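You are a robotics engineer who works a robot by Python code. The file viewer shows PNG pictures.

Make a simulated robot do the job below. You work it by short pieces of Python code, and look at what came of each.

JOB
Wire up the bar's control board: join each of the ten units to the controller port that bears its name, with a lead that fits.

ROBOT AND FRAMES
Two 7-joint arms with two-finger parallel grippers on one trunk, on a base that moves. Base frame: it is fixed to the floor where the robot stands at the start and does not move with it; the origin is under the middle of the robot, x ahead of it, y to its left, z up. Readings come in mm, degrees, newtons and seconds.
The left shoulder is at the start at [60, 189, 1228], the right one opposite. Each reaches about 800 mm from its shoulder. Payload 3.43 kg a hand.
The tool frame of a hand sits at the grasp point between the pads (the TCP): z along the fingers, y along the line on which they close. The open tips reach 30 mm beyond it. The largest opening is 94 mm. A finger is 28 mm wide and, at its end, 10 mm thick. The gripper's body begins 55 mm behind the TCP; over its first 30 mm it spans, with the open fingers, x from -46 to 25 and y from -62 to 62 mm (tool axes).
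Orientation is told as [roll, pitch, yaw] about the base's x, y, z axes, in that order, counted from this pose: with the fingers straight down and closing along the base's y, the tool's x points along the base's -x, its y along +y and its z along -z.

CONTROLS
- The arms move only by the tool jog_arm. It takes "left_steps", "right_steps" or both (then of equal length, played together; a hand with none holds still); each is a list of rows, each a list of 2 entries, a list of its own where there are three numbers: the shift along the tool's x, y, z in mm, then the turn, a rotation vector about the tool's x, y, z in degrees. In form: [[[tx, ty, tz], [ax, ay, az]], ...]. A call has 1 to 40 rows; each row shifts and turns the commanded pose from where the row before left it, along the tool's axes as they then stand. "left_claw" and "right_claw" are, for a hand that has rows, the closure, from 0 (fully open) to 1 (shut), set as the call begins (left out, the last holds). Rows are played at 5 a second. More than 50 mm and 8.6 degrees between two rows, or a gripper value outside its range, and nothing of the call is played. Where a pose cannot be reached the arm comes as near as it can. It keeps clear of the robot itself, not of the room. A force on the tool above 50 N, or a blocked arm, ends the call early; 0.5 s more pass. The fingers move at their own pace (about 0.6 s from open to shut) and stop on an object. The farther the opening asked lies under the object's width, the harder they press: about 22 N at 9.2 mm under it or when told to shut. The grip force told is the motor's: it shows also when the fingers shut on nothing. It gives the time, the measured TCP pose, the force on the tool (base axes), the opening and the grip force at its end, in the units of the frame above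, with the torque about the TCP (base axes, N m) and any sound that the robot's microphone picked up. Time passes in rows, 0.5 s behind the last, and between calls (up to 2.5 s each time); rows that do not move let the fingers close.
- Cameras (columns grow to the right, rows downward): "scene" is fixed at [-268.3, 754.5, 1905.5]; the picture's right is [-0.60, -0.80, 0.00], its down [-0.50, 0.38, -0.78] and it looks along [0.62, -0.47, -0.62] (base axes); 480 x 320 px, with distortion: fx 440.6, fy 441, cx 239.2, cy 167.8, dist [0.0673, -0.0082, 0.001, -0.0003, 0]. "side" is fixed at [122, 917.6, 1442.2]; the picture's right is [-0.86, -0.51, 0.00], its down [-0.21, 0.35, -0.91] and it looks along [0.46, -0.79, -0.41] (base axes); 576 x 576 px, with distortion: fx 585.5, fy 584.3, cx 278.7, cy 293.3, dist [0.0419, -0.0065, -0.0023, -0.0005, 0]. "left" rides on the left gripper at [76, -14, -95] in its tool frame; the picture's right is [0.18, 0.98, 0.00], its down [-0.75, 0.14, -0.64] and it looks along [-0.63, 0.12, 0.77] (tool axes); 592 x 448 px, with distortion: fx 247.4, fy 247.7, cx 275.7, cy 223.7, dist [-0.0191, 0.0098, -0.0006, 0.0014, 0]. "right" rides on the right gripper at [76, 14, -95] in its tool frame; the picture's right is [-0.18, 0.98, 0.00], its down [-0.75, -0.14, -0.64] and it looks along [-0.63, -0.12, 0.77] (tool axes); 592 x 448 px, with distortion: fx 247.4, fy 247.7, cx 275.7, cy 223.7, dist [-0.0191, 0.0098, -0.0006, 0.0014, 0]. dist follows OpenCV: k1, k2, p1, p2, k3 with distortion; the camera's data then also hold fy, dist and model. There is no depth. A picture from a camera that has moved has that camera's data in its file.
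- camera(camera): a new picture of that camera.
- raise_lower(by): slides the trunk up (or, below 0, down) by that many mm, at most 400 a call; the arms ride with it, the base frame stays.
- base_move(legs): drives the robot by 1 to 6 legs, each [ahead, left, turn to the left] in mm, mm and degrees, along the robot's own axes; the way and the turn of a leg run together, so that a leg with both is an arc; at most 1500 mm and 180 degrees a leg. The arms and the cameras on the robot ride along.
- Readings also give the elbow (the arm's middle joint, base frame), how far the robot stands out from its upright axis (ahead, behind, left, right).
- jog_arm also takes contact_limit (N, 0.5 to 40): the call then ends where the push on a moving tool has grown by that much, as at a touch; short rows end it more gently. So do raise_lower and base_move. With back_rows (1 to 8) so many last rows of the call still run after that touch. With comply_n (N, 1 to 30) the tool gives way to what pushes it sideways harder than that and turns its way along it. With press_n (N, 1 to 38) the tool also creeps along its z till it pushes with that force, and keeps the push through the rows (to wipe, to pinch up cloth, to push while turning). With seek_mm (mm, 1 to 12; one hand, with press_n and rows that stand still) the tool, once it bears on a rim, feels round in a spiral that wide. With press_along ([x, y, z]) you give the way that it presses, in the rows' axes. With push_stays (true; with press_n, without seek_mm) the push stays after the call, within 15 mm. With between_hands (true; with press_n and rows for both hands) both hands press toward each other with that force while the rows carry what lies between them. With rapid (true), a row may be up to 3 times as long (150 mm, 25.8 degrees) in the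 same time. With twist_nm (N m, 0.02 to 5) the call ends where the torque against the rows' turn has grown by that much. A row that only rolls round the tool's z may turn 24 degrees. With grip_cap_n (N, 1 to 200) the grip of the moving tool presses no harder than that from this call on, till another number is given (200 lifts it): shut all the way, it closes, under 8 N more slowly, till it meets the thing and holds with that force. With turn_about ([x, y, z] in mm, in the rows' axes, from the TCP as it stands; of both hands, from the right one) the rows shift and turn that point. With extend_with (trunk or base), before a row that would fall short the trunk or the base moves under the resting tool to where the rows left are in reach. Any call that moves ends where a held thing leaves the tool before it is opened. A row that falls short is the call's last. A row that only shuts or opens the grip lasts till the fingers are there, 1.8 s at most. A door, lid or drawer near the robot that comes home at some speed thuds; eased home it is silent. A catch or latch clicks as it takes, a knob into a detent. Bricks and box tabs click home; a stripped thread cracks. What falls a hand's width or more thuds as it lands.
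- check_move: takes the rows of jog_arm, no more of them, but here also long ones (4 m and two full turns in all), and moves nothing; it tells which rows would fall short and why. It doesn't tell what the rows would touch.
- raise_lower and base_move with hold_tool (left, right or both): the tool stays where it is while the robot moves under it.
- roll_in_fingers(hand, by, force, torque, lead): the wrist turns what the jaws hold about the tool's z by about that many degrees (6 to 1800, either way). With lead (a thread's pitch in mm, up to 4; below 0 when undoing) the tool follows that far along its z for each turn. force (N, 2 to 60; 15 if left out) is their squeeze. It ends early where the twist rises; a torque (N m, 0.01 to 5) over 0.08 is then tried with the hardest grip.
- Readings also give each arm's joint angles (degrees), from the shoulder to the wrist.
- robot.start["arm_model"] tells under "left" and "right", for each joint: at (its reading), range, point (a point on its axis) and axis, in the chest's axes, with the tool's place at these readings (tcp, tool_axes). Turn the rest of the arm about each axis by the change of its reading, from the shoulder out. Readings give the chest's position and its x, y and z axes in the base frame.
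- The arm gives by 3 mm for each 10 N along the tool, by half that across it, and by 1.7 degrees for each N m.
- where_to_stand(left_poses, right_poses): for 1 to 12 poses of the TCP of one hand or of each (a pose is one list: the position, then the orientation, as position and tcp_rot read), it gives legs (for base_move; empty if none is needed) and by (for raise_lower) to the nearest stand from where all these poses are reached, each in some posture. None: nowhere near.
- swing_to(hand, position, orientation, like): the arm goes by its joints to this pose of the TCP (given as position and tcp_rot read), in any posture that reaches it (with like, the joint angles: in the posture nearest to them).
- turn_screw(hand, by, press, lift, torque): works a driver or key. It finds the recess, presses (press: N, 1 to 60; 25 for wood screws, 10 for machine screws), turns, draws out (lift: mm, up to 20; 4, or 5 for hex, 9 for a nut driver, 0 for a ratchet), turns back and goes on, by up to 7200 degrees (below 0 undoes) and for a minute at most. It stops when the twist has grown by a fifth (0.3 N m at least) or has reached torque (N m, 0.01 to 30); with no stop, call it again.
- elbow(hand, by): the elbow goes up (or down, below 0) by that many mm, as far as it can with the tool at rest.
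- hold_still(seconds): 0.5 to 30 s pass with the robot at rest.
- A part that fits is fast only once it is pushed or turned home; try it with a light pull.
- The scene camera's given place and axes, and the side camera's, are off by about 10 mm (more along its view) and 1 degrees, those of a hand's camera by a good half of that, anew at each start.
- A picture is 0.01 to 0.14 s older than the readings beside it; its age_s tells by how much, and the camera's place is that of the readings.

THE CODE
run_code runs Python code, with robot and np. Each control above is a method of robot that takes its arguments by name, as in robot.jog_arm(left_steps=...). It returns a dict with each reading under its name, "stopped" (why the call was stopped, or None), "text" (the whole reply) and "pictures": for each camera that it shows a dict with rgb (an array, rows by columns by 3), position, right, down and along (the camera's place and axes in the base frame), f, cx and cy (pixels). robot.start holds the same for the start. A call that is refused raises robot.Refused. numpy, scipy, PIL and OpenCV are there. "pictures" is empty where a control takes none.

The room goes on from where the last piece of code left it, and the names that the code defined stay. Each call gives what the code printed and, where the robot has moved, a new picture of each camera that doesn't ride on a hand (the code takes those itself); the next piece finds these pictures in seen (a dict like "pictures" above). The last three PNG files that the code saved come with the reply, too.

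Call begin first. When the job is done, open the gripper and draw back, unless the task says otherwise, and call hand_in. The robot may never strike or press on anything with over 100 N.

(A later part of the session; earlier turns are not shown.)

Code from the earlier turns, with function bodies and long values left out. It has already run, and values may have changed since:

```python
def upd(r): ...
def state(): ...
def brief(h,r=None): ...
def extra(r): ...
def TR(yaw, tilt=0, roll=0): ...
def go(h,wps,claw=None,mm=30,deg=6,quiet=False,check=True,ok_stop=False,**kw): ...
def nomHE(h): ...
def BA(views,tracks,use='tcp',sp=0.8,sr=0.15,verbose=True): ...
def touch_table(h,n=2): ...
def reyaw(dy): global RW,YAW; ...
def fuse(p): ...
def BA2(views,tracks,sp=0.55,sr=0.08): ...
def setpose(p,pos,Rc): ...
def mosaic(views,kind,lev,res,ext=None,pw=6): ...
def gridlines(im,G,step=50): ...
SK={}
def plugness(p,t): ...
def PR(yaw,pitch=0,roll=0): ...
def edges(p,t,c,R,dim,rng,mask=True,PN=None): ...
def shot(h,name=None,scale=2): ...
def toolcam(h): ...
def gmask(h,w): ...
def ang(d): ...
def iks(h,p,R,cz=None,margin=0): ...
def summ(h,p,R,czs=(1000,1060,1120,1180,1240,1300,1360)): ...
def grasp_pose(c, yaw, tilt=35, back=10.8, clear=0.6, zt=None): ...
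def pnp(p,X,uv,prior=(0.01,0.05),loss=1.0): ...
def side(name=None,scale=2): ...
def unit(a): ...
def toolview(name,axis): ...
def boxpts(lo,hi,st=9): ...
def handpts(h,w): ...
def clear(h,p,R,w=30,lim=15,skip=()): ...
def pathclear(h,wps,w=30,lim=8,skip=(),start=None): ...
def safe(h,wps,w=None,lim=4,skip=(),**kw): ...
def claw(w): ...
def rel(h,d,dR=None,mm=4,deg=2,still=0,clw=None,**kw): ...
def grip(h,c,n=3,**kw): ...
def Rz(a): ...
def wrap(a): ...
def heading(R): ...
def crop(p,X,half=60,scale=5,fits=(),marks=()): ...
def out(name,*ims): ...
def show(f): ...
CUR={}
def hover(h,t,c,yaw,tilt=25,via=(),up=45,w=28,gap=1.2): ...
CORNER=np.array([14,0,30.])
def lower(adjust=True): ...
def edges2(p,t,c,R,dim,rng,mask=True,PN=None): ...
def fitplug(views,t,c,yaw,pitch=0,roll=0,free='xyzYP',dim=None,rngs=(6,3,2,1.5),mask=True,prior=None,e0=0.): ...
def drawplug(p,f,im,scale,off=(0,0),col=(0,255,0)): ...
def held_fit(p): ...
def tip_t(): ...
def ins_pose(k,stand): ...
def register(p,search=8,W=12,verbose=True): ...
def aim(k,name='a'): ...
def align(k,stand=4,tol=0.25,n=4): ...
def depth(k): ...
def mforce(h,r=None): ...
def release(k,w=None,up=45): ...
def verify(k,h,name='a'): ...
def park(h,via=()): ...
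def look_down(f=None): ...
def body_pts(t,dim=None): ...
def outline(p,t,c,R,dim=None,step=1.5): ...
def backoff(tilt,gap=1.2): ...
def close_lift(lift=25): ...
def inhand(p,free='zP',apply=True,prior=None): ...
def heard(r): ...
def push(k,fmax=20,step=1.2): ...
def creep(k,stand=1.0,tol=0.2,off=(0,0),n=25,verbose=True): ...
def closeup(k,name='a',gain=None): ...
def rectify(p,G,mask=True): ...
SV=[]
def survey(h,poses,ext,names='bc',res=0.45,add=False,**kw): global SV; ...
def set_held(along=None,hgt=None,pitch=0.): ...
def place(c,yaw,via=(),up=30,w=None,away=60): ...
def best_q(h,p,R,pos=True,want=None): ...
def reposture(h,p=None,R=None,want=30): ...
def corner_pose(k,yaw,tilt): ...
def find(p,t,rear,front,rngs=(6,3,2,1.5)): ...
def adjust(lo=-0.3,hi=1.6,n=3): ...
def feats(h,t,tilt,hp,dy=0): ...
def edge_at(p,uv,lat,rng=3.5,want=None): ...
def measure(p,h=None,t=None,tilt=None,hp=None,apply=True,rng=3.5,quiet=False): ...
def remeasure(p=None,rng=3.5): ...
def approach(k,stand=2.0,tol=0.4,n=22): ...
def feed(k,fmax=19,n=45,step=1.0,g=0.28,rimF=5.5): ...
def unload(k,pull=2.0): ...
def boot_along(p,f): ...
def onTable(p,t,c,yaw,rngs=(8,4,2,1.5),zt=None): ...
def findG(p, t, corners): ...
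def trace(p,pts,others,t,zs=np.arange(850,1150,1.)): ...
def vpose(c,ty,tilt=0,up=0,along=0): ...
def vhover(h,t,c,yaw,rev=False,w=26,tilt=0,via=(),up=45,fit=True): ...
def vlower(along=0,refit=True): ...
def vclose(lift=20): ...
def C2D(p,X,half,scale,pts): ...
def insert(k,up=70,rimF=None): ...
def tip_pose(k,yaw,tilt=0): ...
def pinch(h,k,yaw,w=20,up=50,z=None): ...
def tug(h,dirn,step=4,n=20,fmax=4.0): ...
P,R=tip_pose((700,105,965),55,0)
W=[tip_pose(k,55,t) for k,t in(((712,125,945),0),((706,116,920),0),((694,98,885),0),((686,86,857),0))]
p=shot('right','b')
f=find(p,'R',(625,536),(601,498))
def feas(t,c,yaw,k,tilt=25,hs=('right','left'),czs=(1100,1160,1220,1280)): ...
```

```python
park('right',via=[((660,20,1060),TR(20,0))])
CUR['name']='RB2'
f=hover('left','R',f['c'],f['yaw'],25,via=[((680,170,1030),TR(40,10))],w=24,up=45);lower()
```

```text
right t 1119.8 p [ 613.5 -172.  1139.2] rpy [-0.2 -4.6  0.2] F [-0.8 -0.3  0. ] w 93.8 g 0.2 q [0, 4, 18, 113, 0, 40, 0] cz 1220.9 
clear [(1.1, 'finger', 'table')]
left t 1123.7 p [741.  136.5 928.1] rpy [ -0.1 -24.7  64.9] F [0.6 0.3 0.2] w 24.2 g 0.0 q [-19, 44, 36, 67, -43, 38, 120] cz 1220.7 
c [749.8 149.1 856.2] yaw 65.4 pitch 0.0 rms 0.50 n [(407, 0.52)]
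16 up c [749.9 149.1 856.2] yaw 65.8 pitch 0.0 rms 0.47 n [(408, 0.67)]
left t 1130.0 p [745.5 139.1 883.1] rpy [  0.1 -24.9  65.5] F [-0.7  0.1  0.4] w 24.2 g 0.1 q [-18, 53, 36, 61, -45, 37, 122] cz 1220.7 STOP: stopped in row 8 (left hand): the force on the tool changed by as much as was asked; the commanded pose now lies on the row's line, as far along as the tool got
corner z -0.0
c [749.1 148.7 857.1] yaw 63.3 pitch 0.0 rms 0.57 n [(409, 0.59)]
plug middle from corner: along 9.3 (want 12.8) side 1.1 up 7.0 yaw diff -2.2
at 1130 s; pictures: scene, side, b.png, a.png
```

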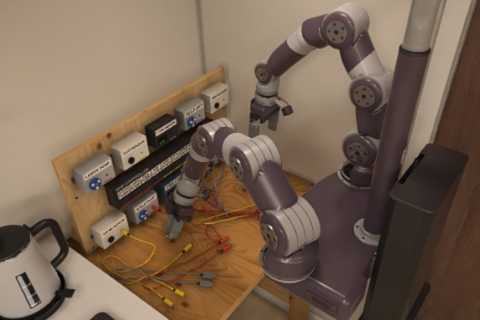

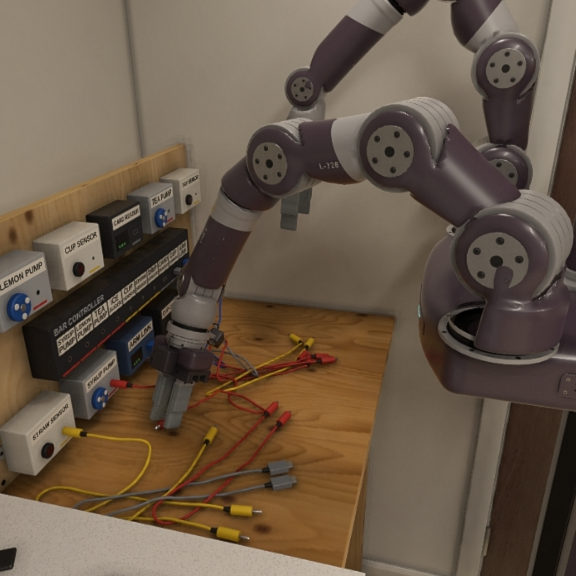

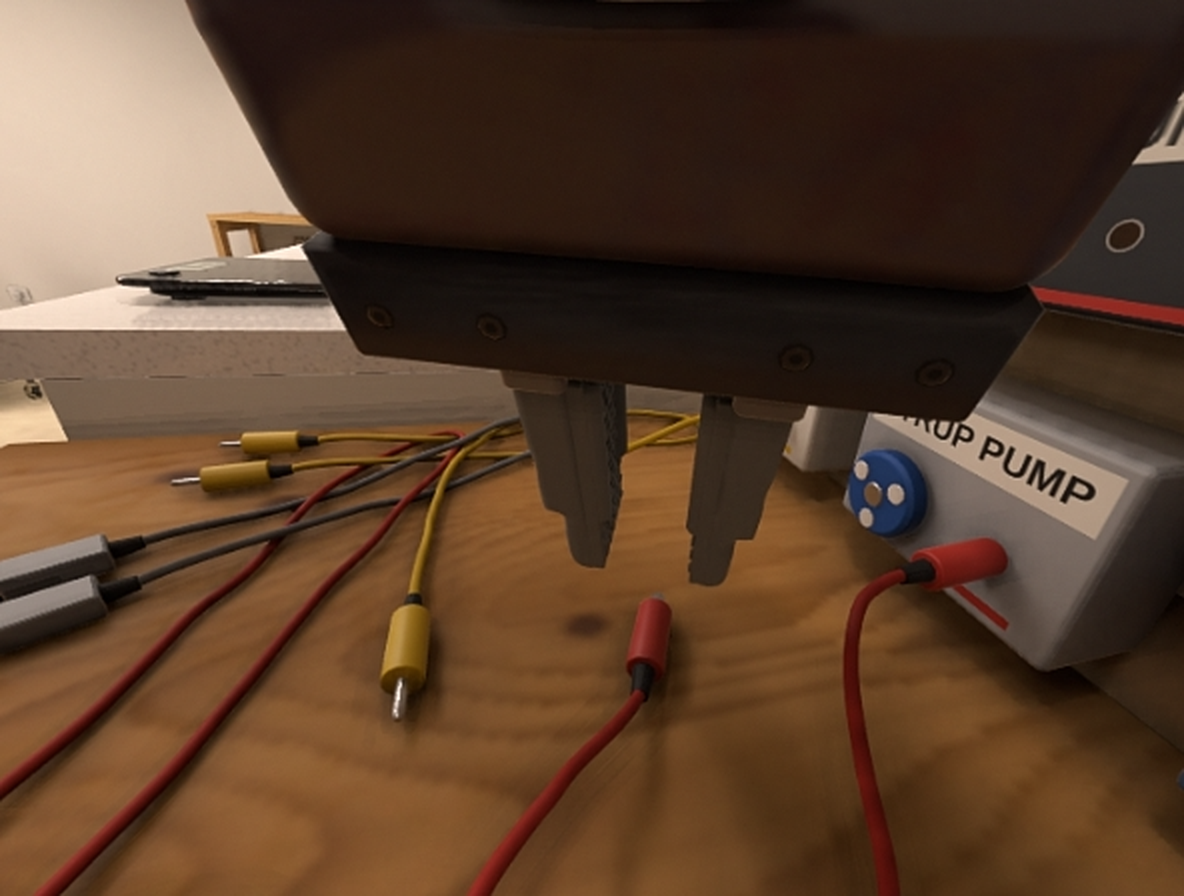

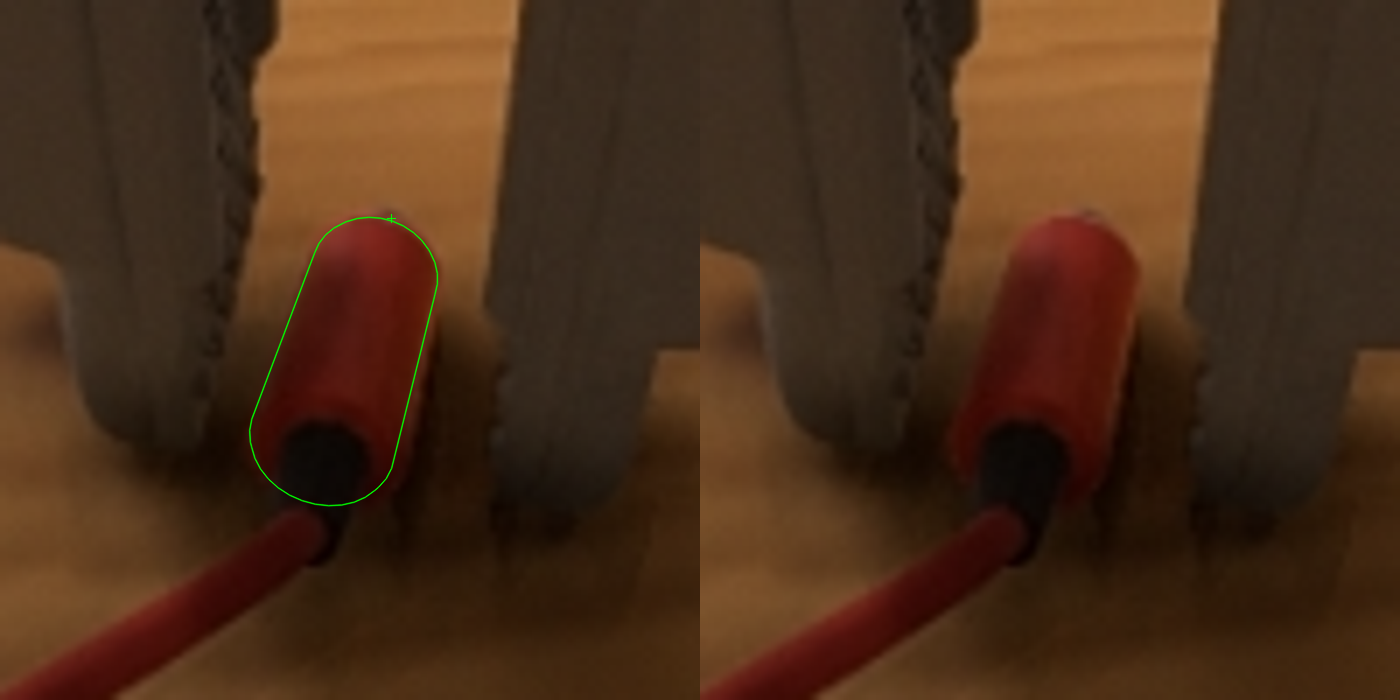

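```python
adjust();close_lift(25);print(CUR['hp'])
ip,iR=ins_pose('c0',22)
safe('left',[((745,185,990),TR(25,25)),(ip-[25,0,0],iR),(ip,iR)],contact_limit=4);state();aim('c0','c');remeasure();aim('c0','c')
```

```text
corner z -0.3
c [748.2 149.3 856.8] yaw 65.2 pitch 0.0 rms 0.53 n [(410, 0.56)]
plug middle from corner: along 13.4 (want 12.8) side 0.5 up 7.0 yaw diff -0.5
left t 1135.5 p [743.1 136.2 883. ] rpy [  0.2 -24.9  65.4] F [-0.2  0.1  0.2] w 11.8 g 22.1 q [-19, 52, 36, 61, -45, 37, 122] cz 1220.7 
left t 1138.3 p [742.2 135.2 907. ] rpy [  0.2 -24.9  65.4] F [-0.9 -0.8  0. ] w 11.8 g 21.9 q [-19, 48, 36, 64, -43, 38, 121] cz 1220.7 
(np.float64(13.360769537333432), np.float64(7.049999999999954), 0.0)
left t 1145.8 p [ 800.8  217.6 1022. ] rpy [  0.2 -25.1   0. ] F [-0.4 -0.5 -0.8] w 11.8 g 21.6 q [2, 52, -12, 106, 2, 8, -4] cz 1220.7 
register n 60 med 0.11 dtcp [ 0.05 -0.74  0.5 ] drot [-0.02 -0.07 -0.07]
socket - tip [20.2  -2.71 -0.28] axis yaw 0.1 pitch 0.2
measure: h 6.80 pitch 0.4 (was 7.05 1.4) contrast 55 37  tip dz -0.67
register n 61 med 0.10 dtcp [ 0.06 -0.73  0.5 ] drot [-0.02 -0.07 -0.07]
socket - tip [20.2  -2.71  0.38] axis yaw 0.1 pitch -0.8
at 1146 s; pictures: scene, side, a.png, b.png, c.png
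```

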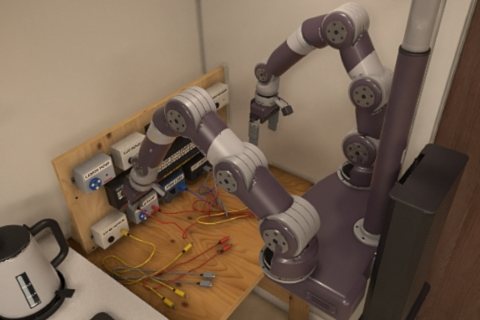

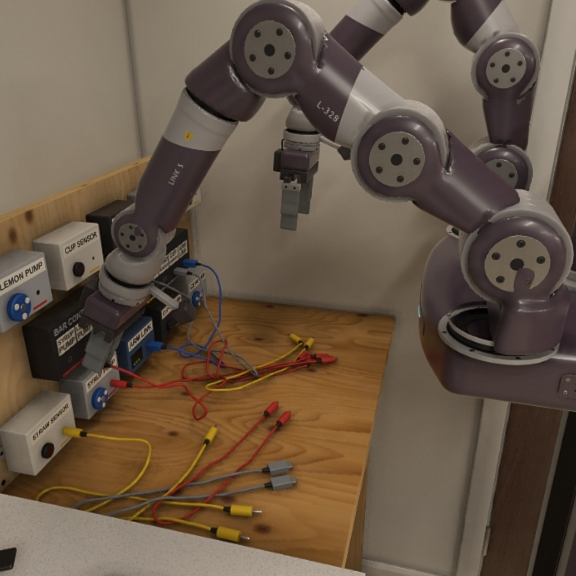

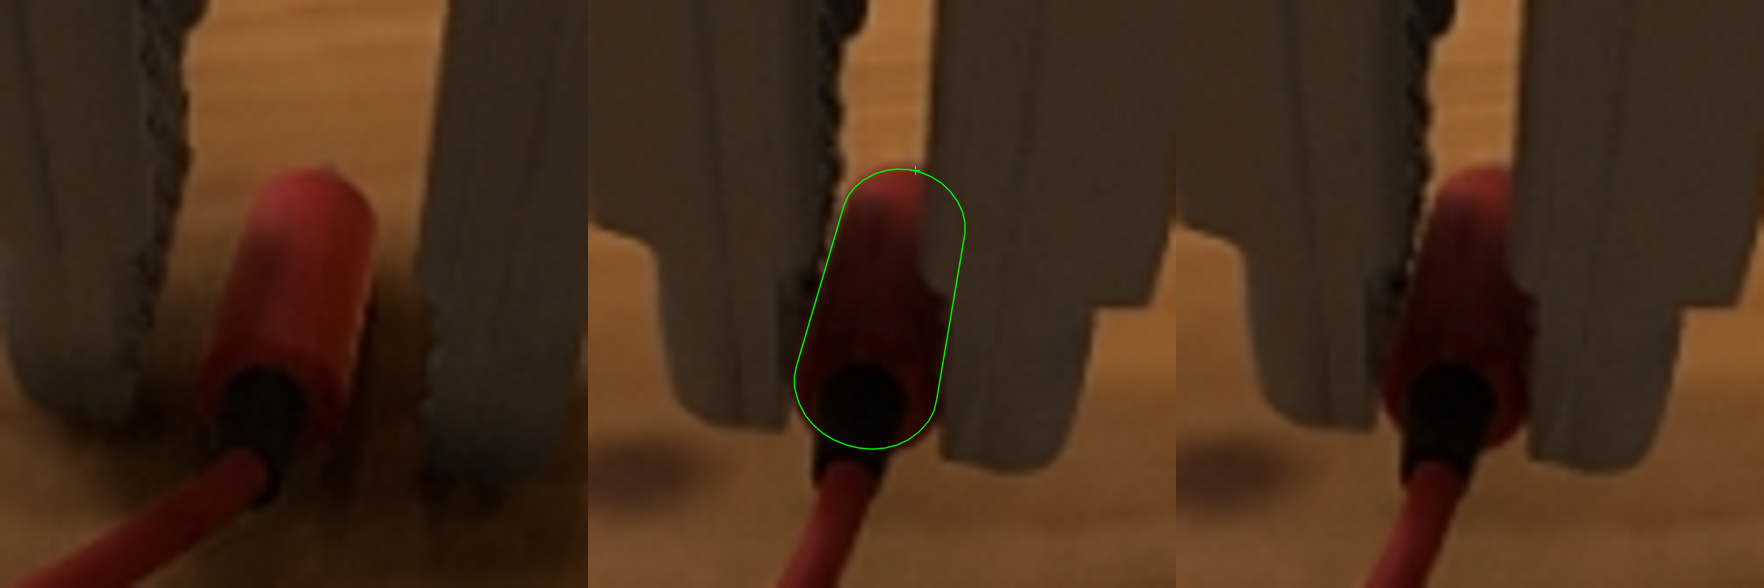

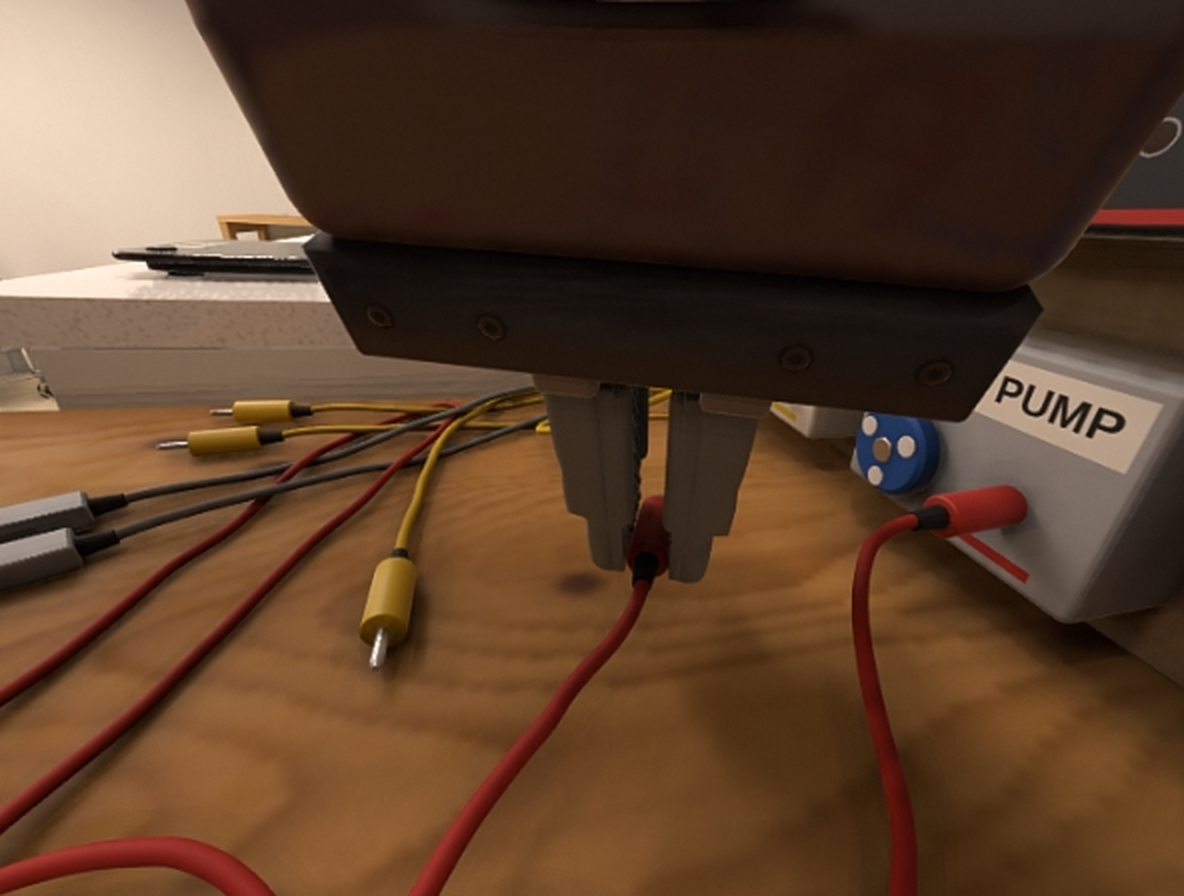

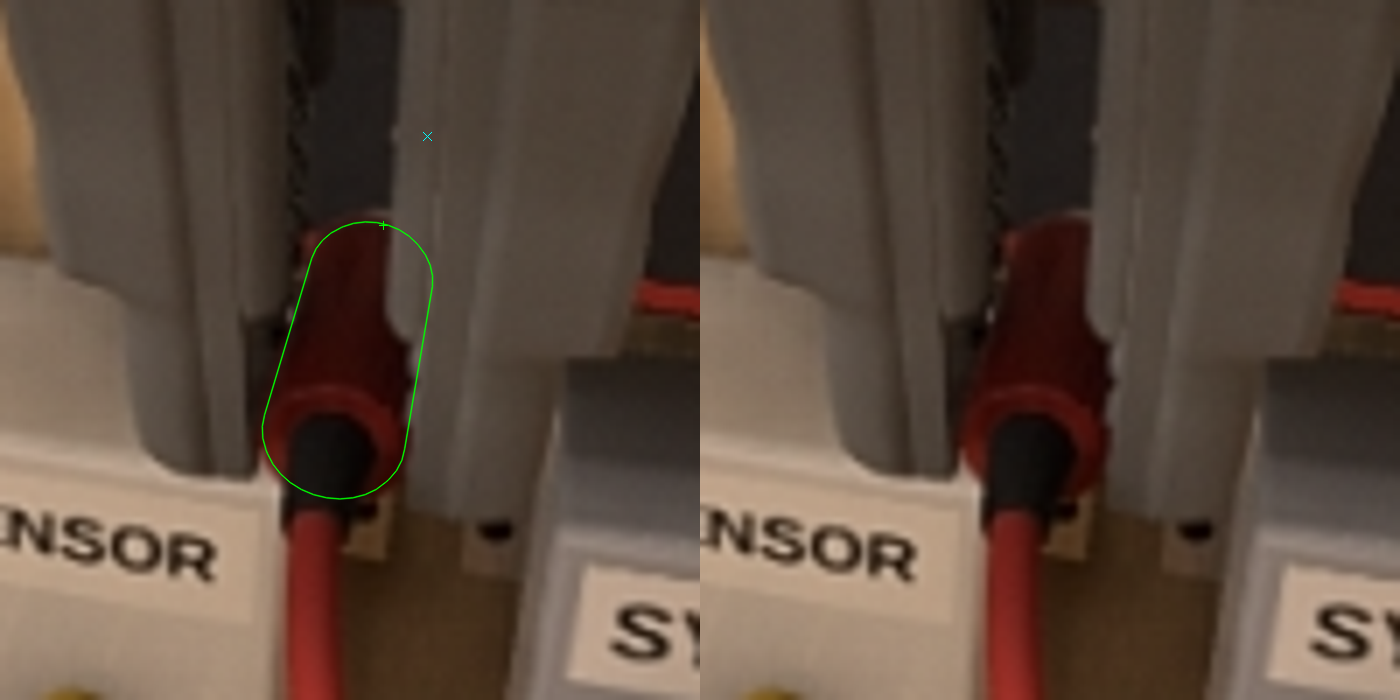

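```python
r=upd(robot.raise_lower(by=-65,hold_tool='left'));brief('left');extra(r)
set_held(13.3,6.95,0.);print(insert('c0',up=50))
```

```text
left t 1148.1 p [ 800.6  217.7 1022.1] rpy [  0.2 -25.1   0. ] F [ 0.2 -0.8 -0.5] w 11.8 g 22.2 q [2, 46, -15, 107, 1, 17, -2] cz 1156.7 
approach [[20.6, -2.8, -0.3], [8.6, -0.0, 0.5], [7.0, 0.8, 0.4], [5.8, -0.6, 0.5], [3.1, 0.2, -0.2], [2.0, 0.7, -0.8], [1.6, -0.0, 0.4]] rot err 0.2
[0,0,0][-1.4,-0.6,0.7] [0,0,-1][-0.4,-0.6,-0.4] [-1,0,0][0.2,0.2,-0.5] [-1,0,1][1.0,0.0,-0.1] [-2,0,0][1.5,0.0,-0.0] [-2,0,0][1.9,0.0,-0.0] [-4,0,0][2.9,0.0,-0.0] [-5,0,-1][3.8,0.0,-0.0] [-6,0,0][4.3,-0.0,-0.0] [-8,2,1][4.6,-0.0,-0.1] [-8,0,2][5.0,0.0,-0.1] [-10,0,1][5.4,0.0,-0.1] [-10,-1,1][5.4,0.0,-0.1] [-12,-1,-1][5.8,0.1,-0.1] [-9,0,-1][8.5,0.1,-0.0]SNAP [-9,-3,1][9.8,0.1,-0.0] [-9,0,0][10.0,0.1,-0.1] [-11,0,1][10.0,0.1,-0.1] [-11,0,-1][10.0,0.1,-0.1] [-14,0,-2][10.0,0.1,-0.1]
['heard: snap']
snap
left t 1171.1 p [ 831.7  215.2 1022.4] rpy [  0.3 -24.2   0. ] F [-13.3  -0.2  -0.5] w 11.8 g 22.1 q [1, 51, -16, 97, 0, 24, -1] cz 1156.8 
pull test [ 4.2 -0.8 -0.5] depth [9.95 0.1  0.04] was [10.    0.08 -0.09] []
left t 1179.0 p [ 830.9  215.6 1021.8] rpy [  0.2 -25.3   0. ] F [ 0.3  0.4 -0.4] w 22.1 g 0.1 q [1, 50, -15, 99, 1, 21, -2] cz 1157.7 
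left t 1182.8 p [ 791.6  212.2 1072.8] rpy [  0.3 -25.3   0. ] F [-0.  -0.5  0.7] w 22.1 g 0.0 q [1, 39, -16, 107, 1, 23, -1] cz 1157.7 
register n 103 med 0.09 dtcp [-0.24  0.15 -0.41] drot [-0.03 -0.01 -0.06]
seat gap -1.0
True
at 1183 s; pictures: scene, side, c.png, a.png, b.png
```

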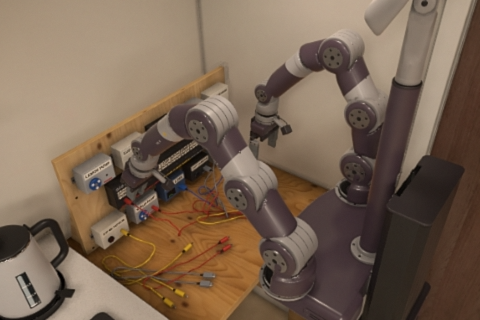

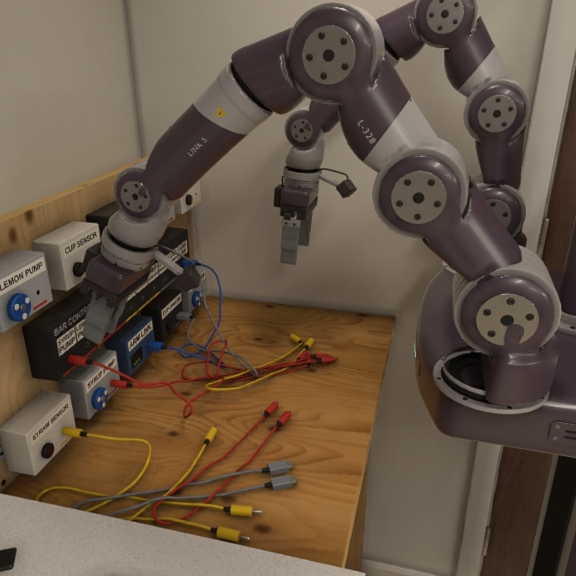

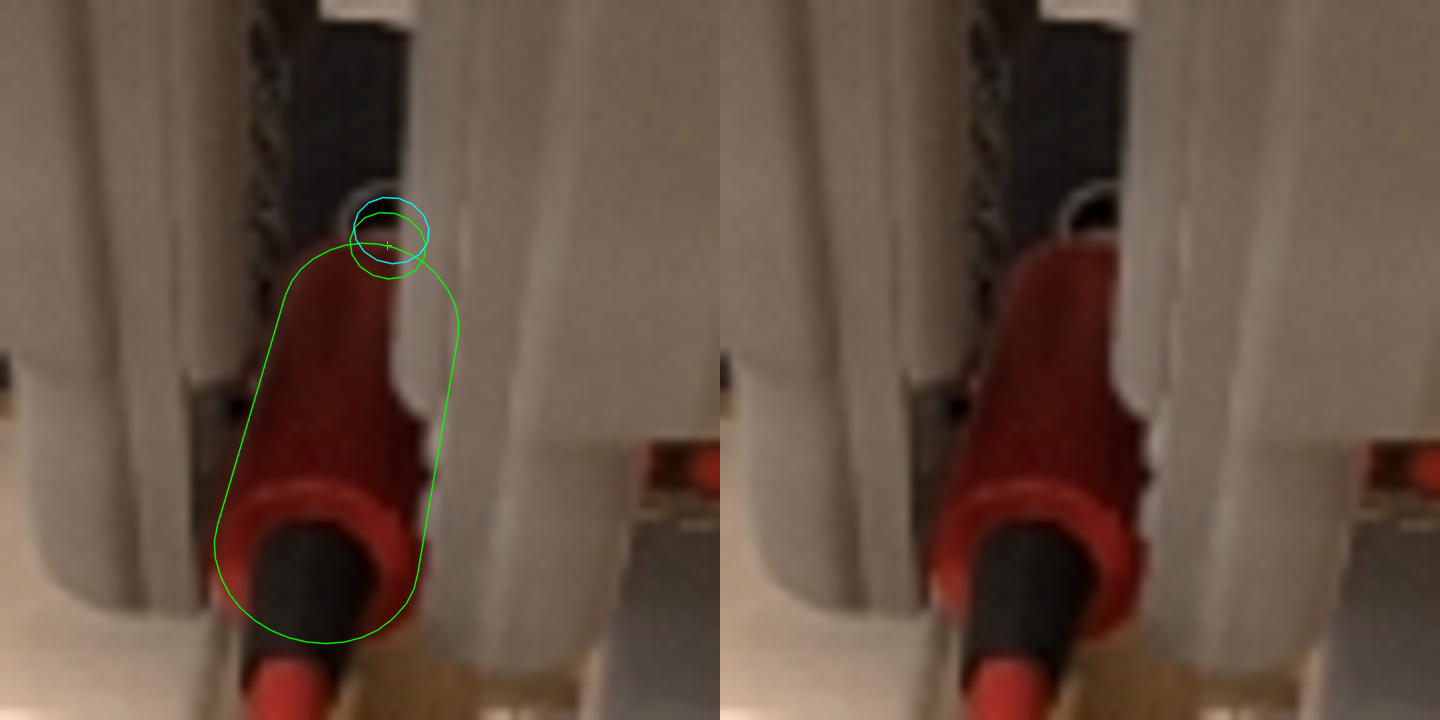

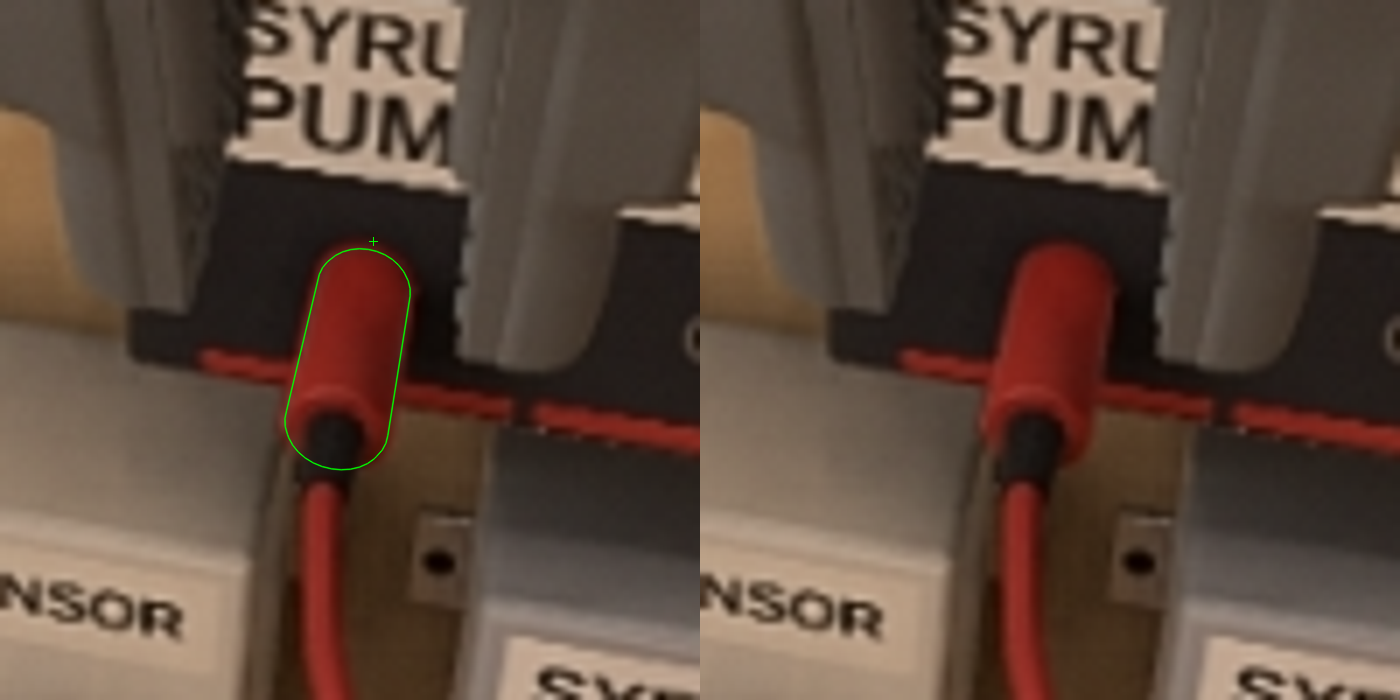

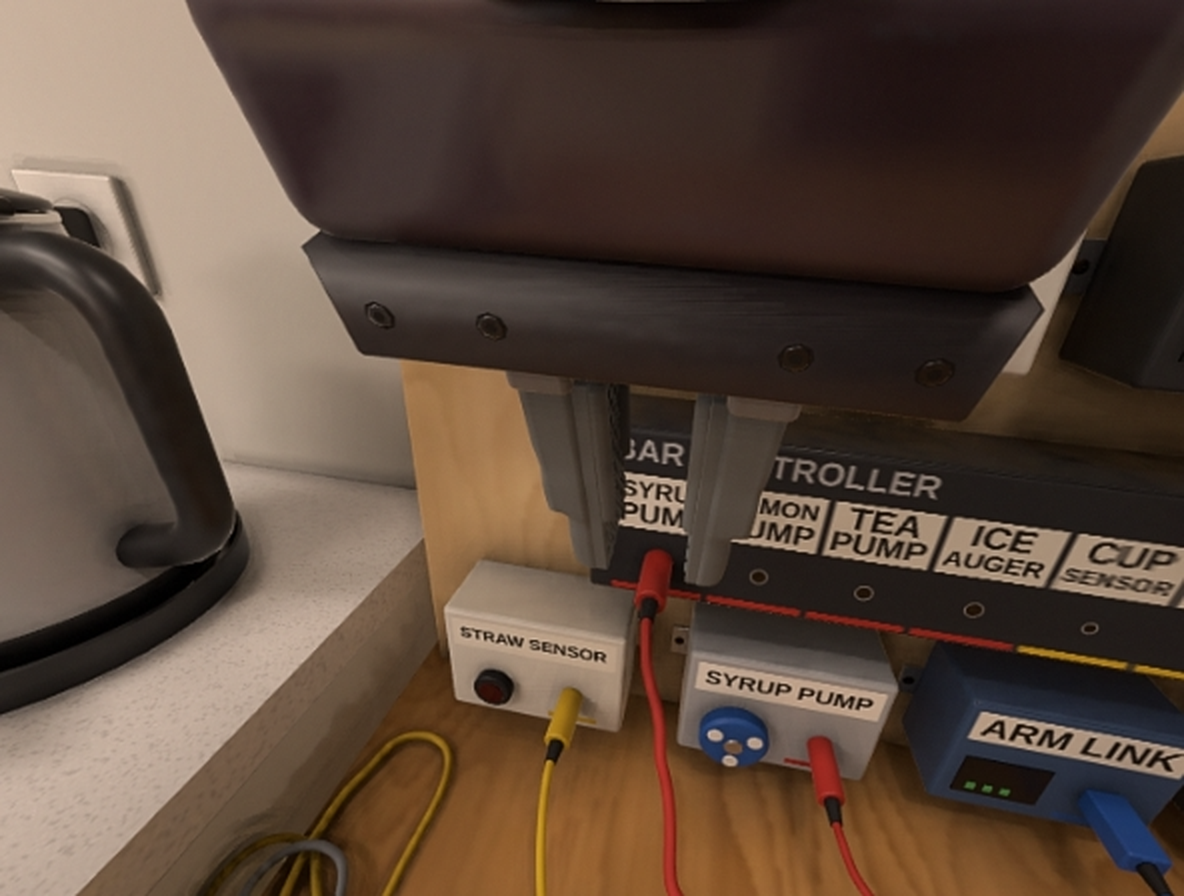

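```python
safe('left',[((720,230,1080),TR(0,10))],quiet=True)
r=upd(robot.raise_lower(by=60,hold_tool='left'));brief('left')
survey('left',[((735,285,1010),TR(0,0)),((670,290,990),TR(0,0)),((590,270,990),TR(0,0)),((620,150,1000),TR(0,0))],(480,870,0,380),names='',res=0.4)
out('b',crop(SV[0],[760,305,856],130,5));out('c',crop(SV[1],[680,300,856],130,5))
```

```text
left t 1186.0 p [ 720.9  230.  1080.1] rpy [ 0.1 -9.8  0. ] F [-0.   0.2  0.1] w 22.1 g 0.1 q [4, 39, -12, 112, 1, 31, -4] cz 1217.8 
[444, 445, 446, 447]
left t 1193.1 p [ 620.3  149.6 1002. ] rpy [-0.1 -0.1  0. ] F [-0.6 -0.2  0.5] w 94.1 g 0.1 q [-9, 37, 0, 123, 0, 20, 9] cz 1217.8
at 1193 s; pictures: scene, side, a.png, b.png, c.png
```

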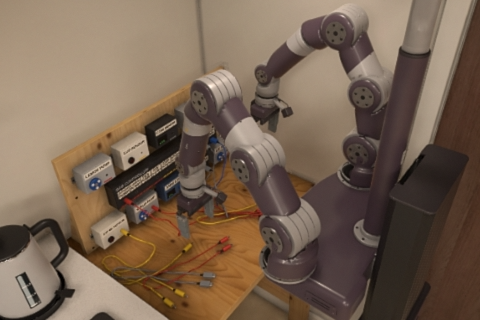

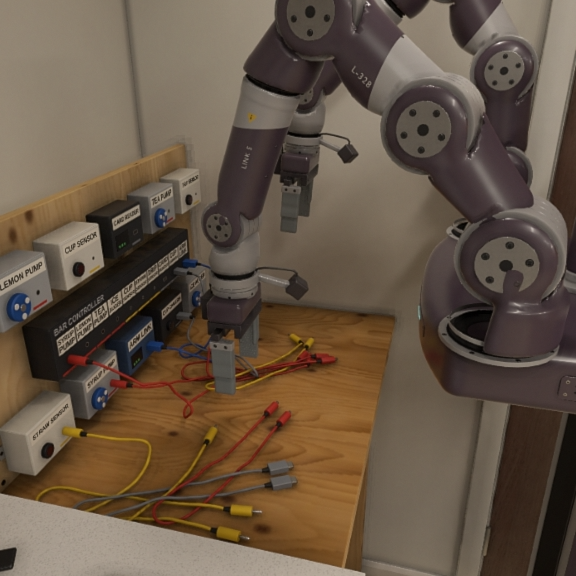

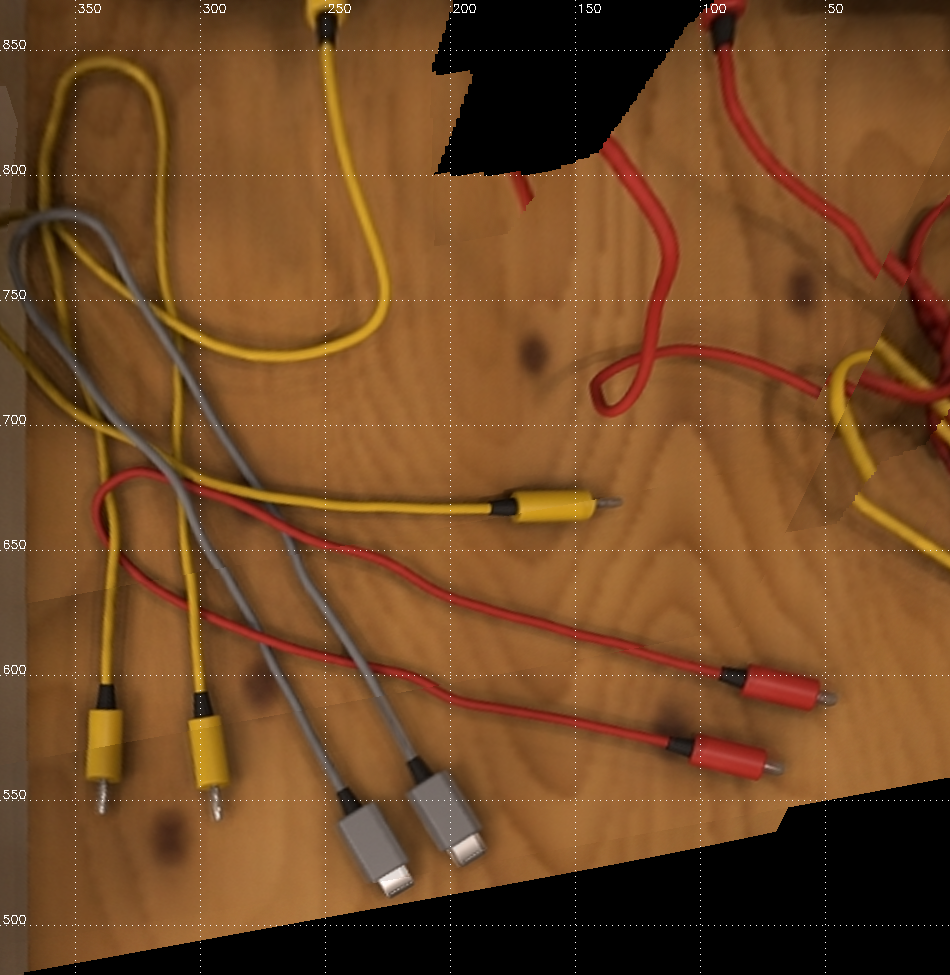

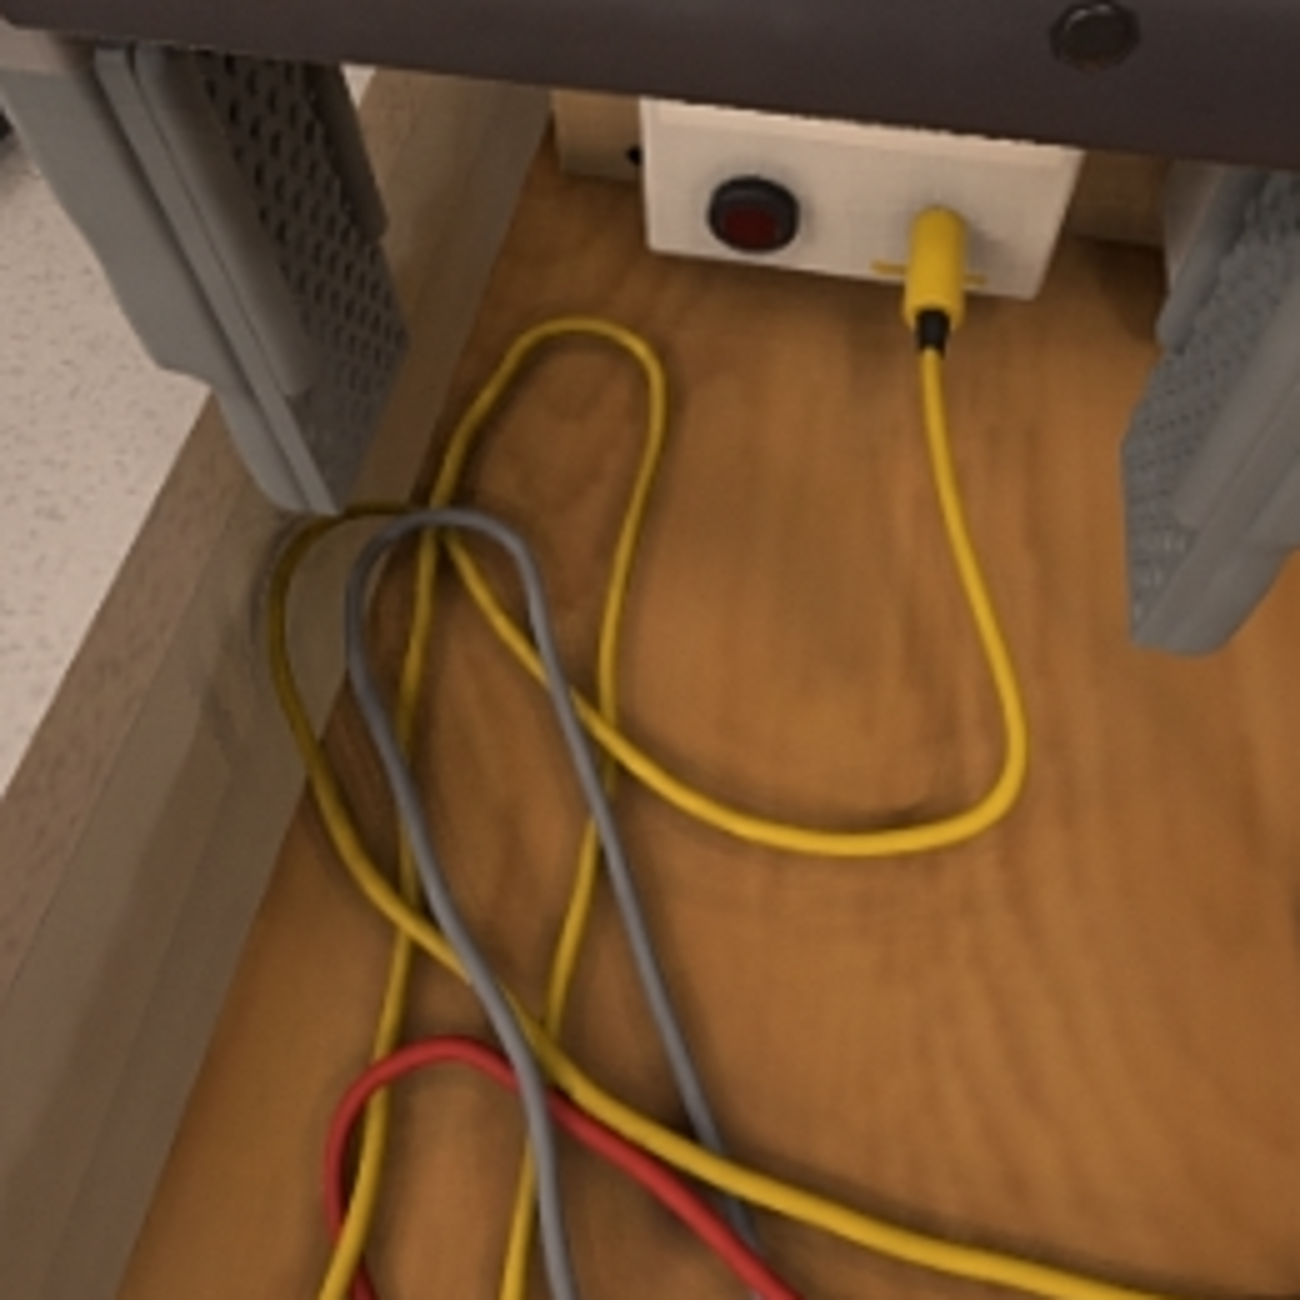

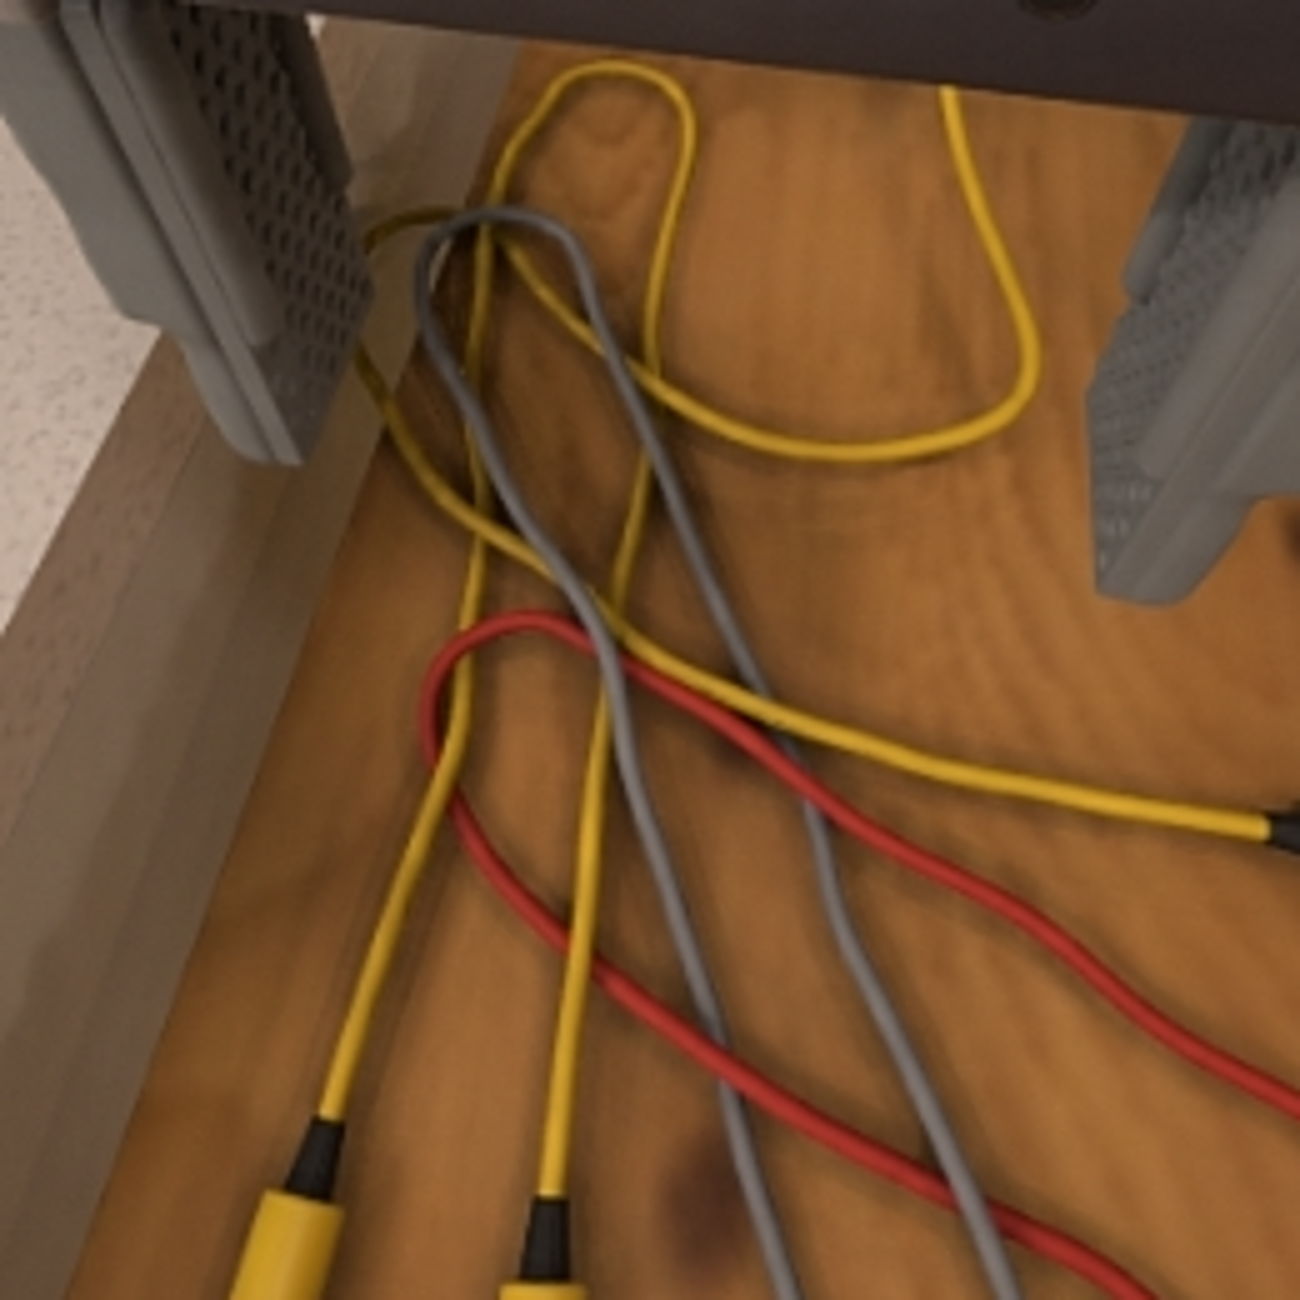

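```python
park('left')
survey('right',[((690,-30,1030),TR(0,0)),((600,-120,990),TR(0,0))],(480,830,-290,130),names='')
out('b',crop(SV[0],[690,-25,865],120,5));out('c',crop(SV[1],[600,-120,860],120,5))
```

```text
left t 1194.9 p [ 608.1  250.2 1138.2] rpy [ 0.2 -5.1 -0.4] F [0.3 1.  0.4] w 94.1 g 0.0 q [8, 16, -7, 128, 1, 37, -9] cz 1217.8 
[448, 449]
right t 1199.2 p [ 598.9 -120.1  990. ] rpy [-0.   0.2  0. ] F [-0.9  0.  -0.4] w 93.8 g 0.1 q [-10, 22, 29, 110, 0, 20, 9] cz 1215.8
at 1199 s; pictures: scene, side, a.png, b.png, c.png
```

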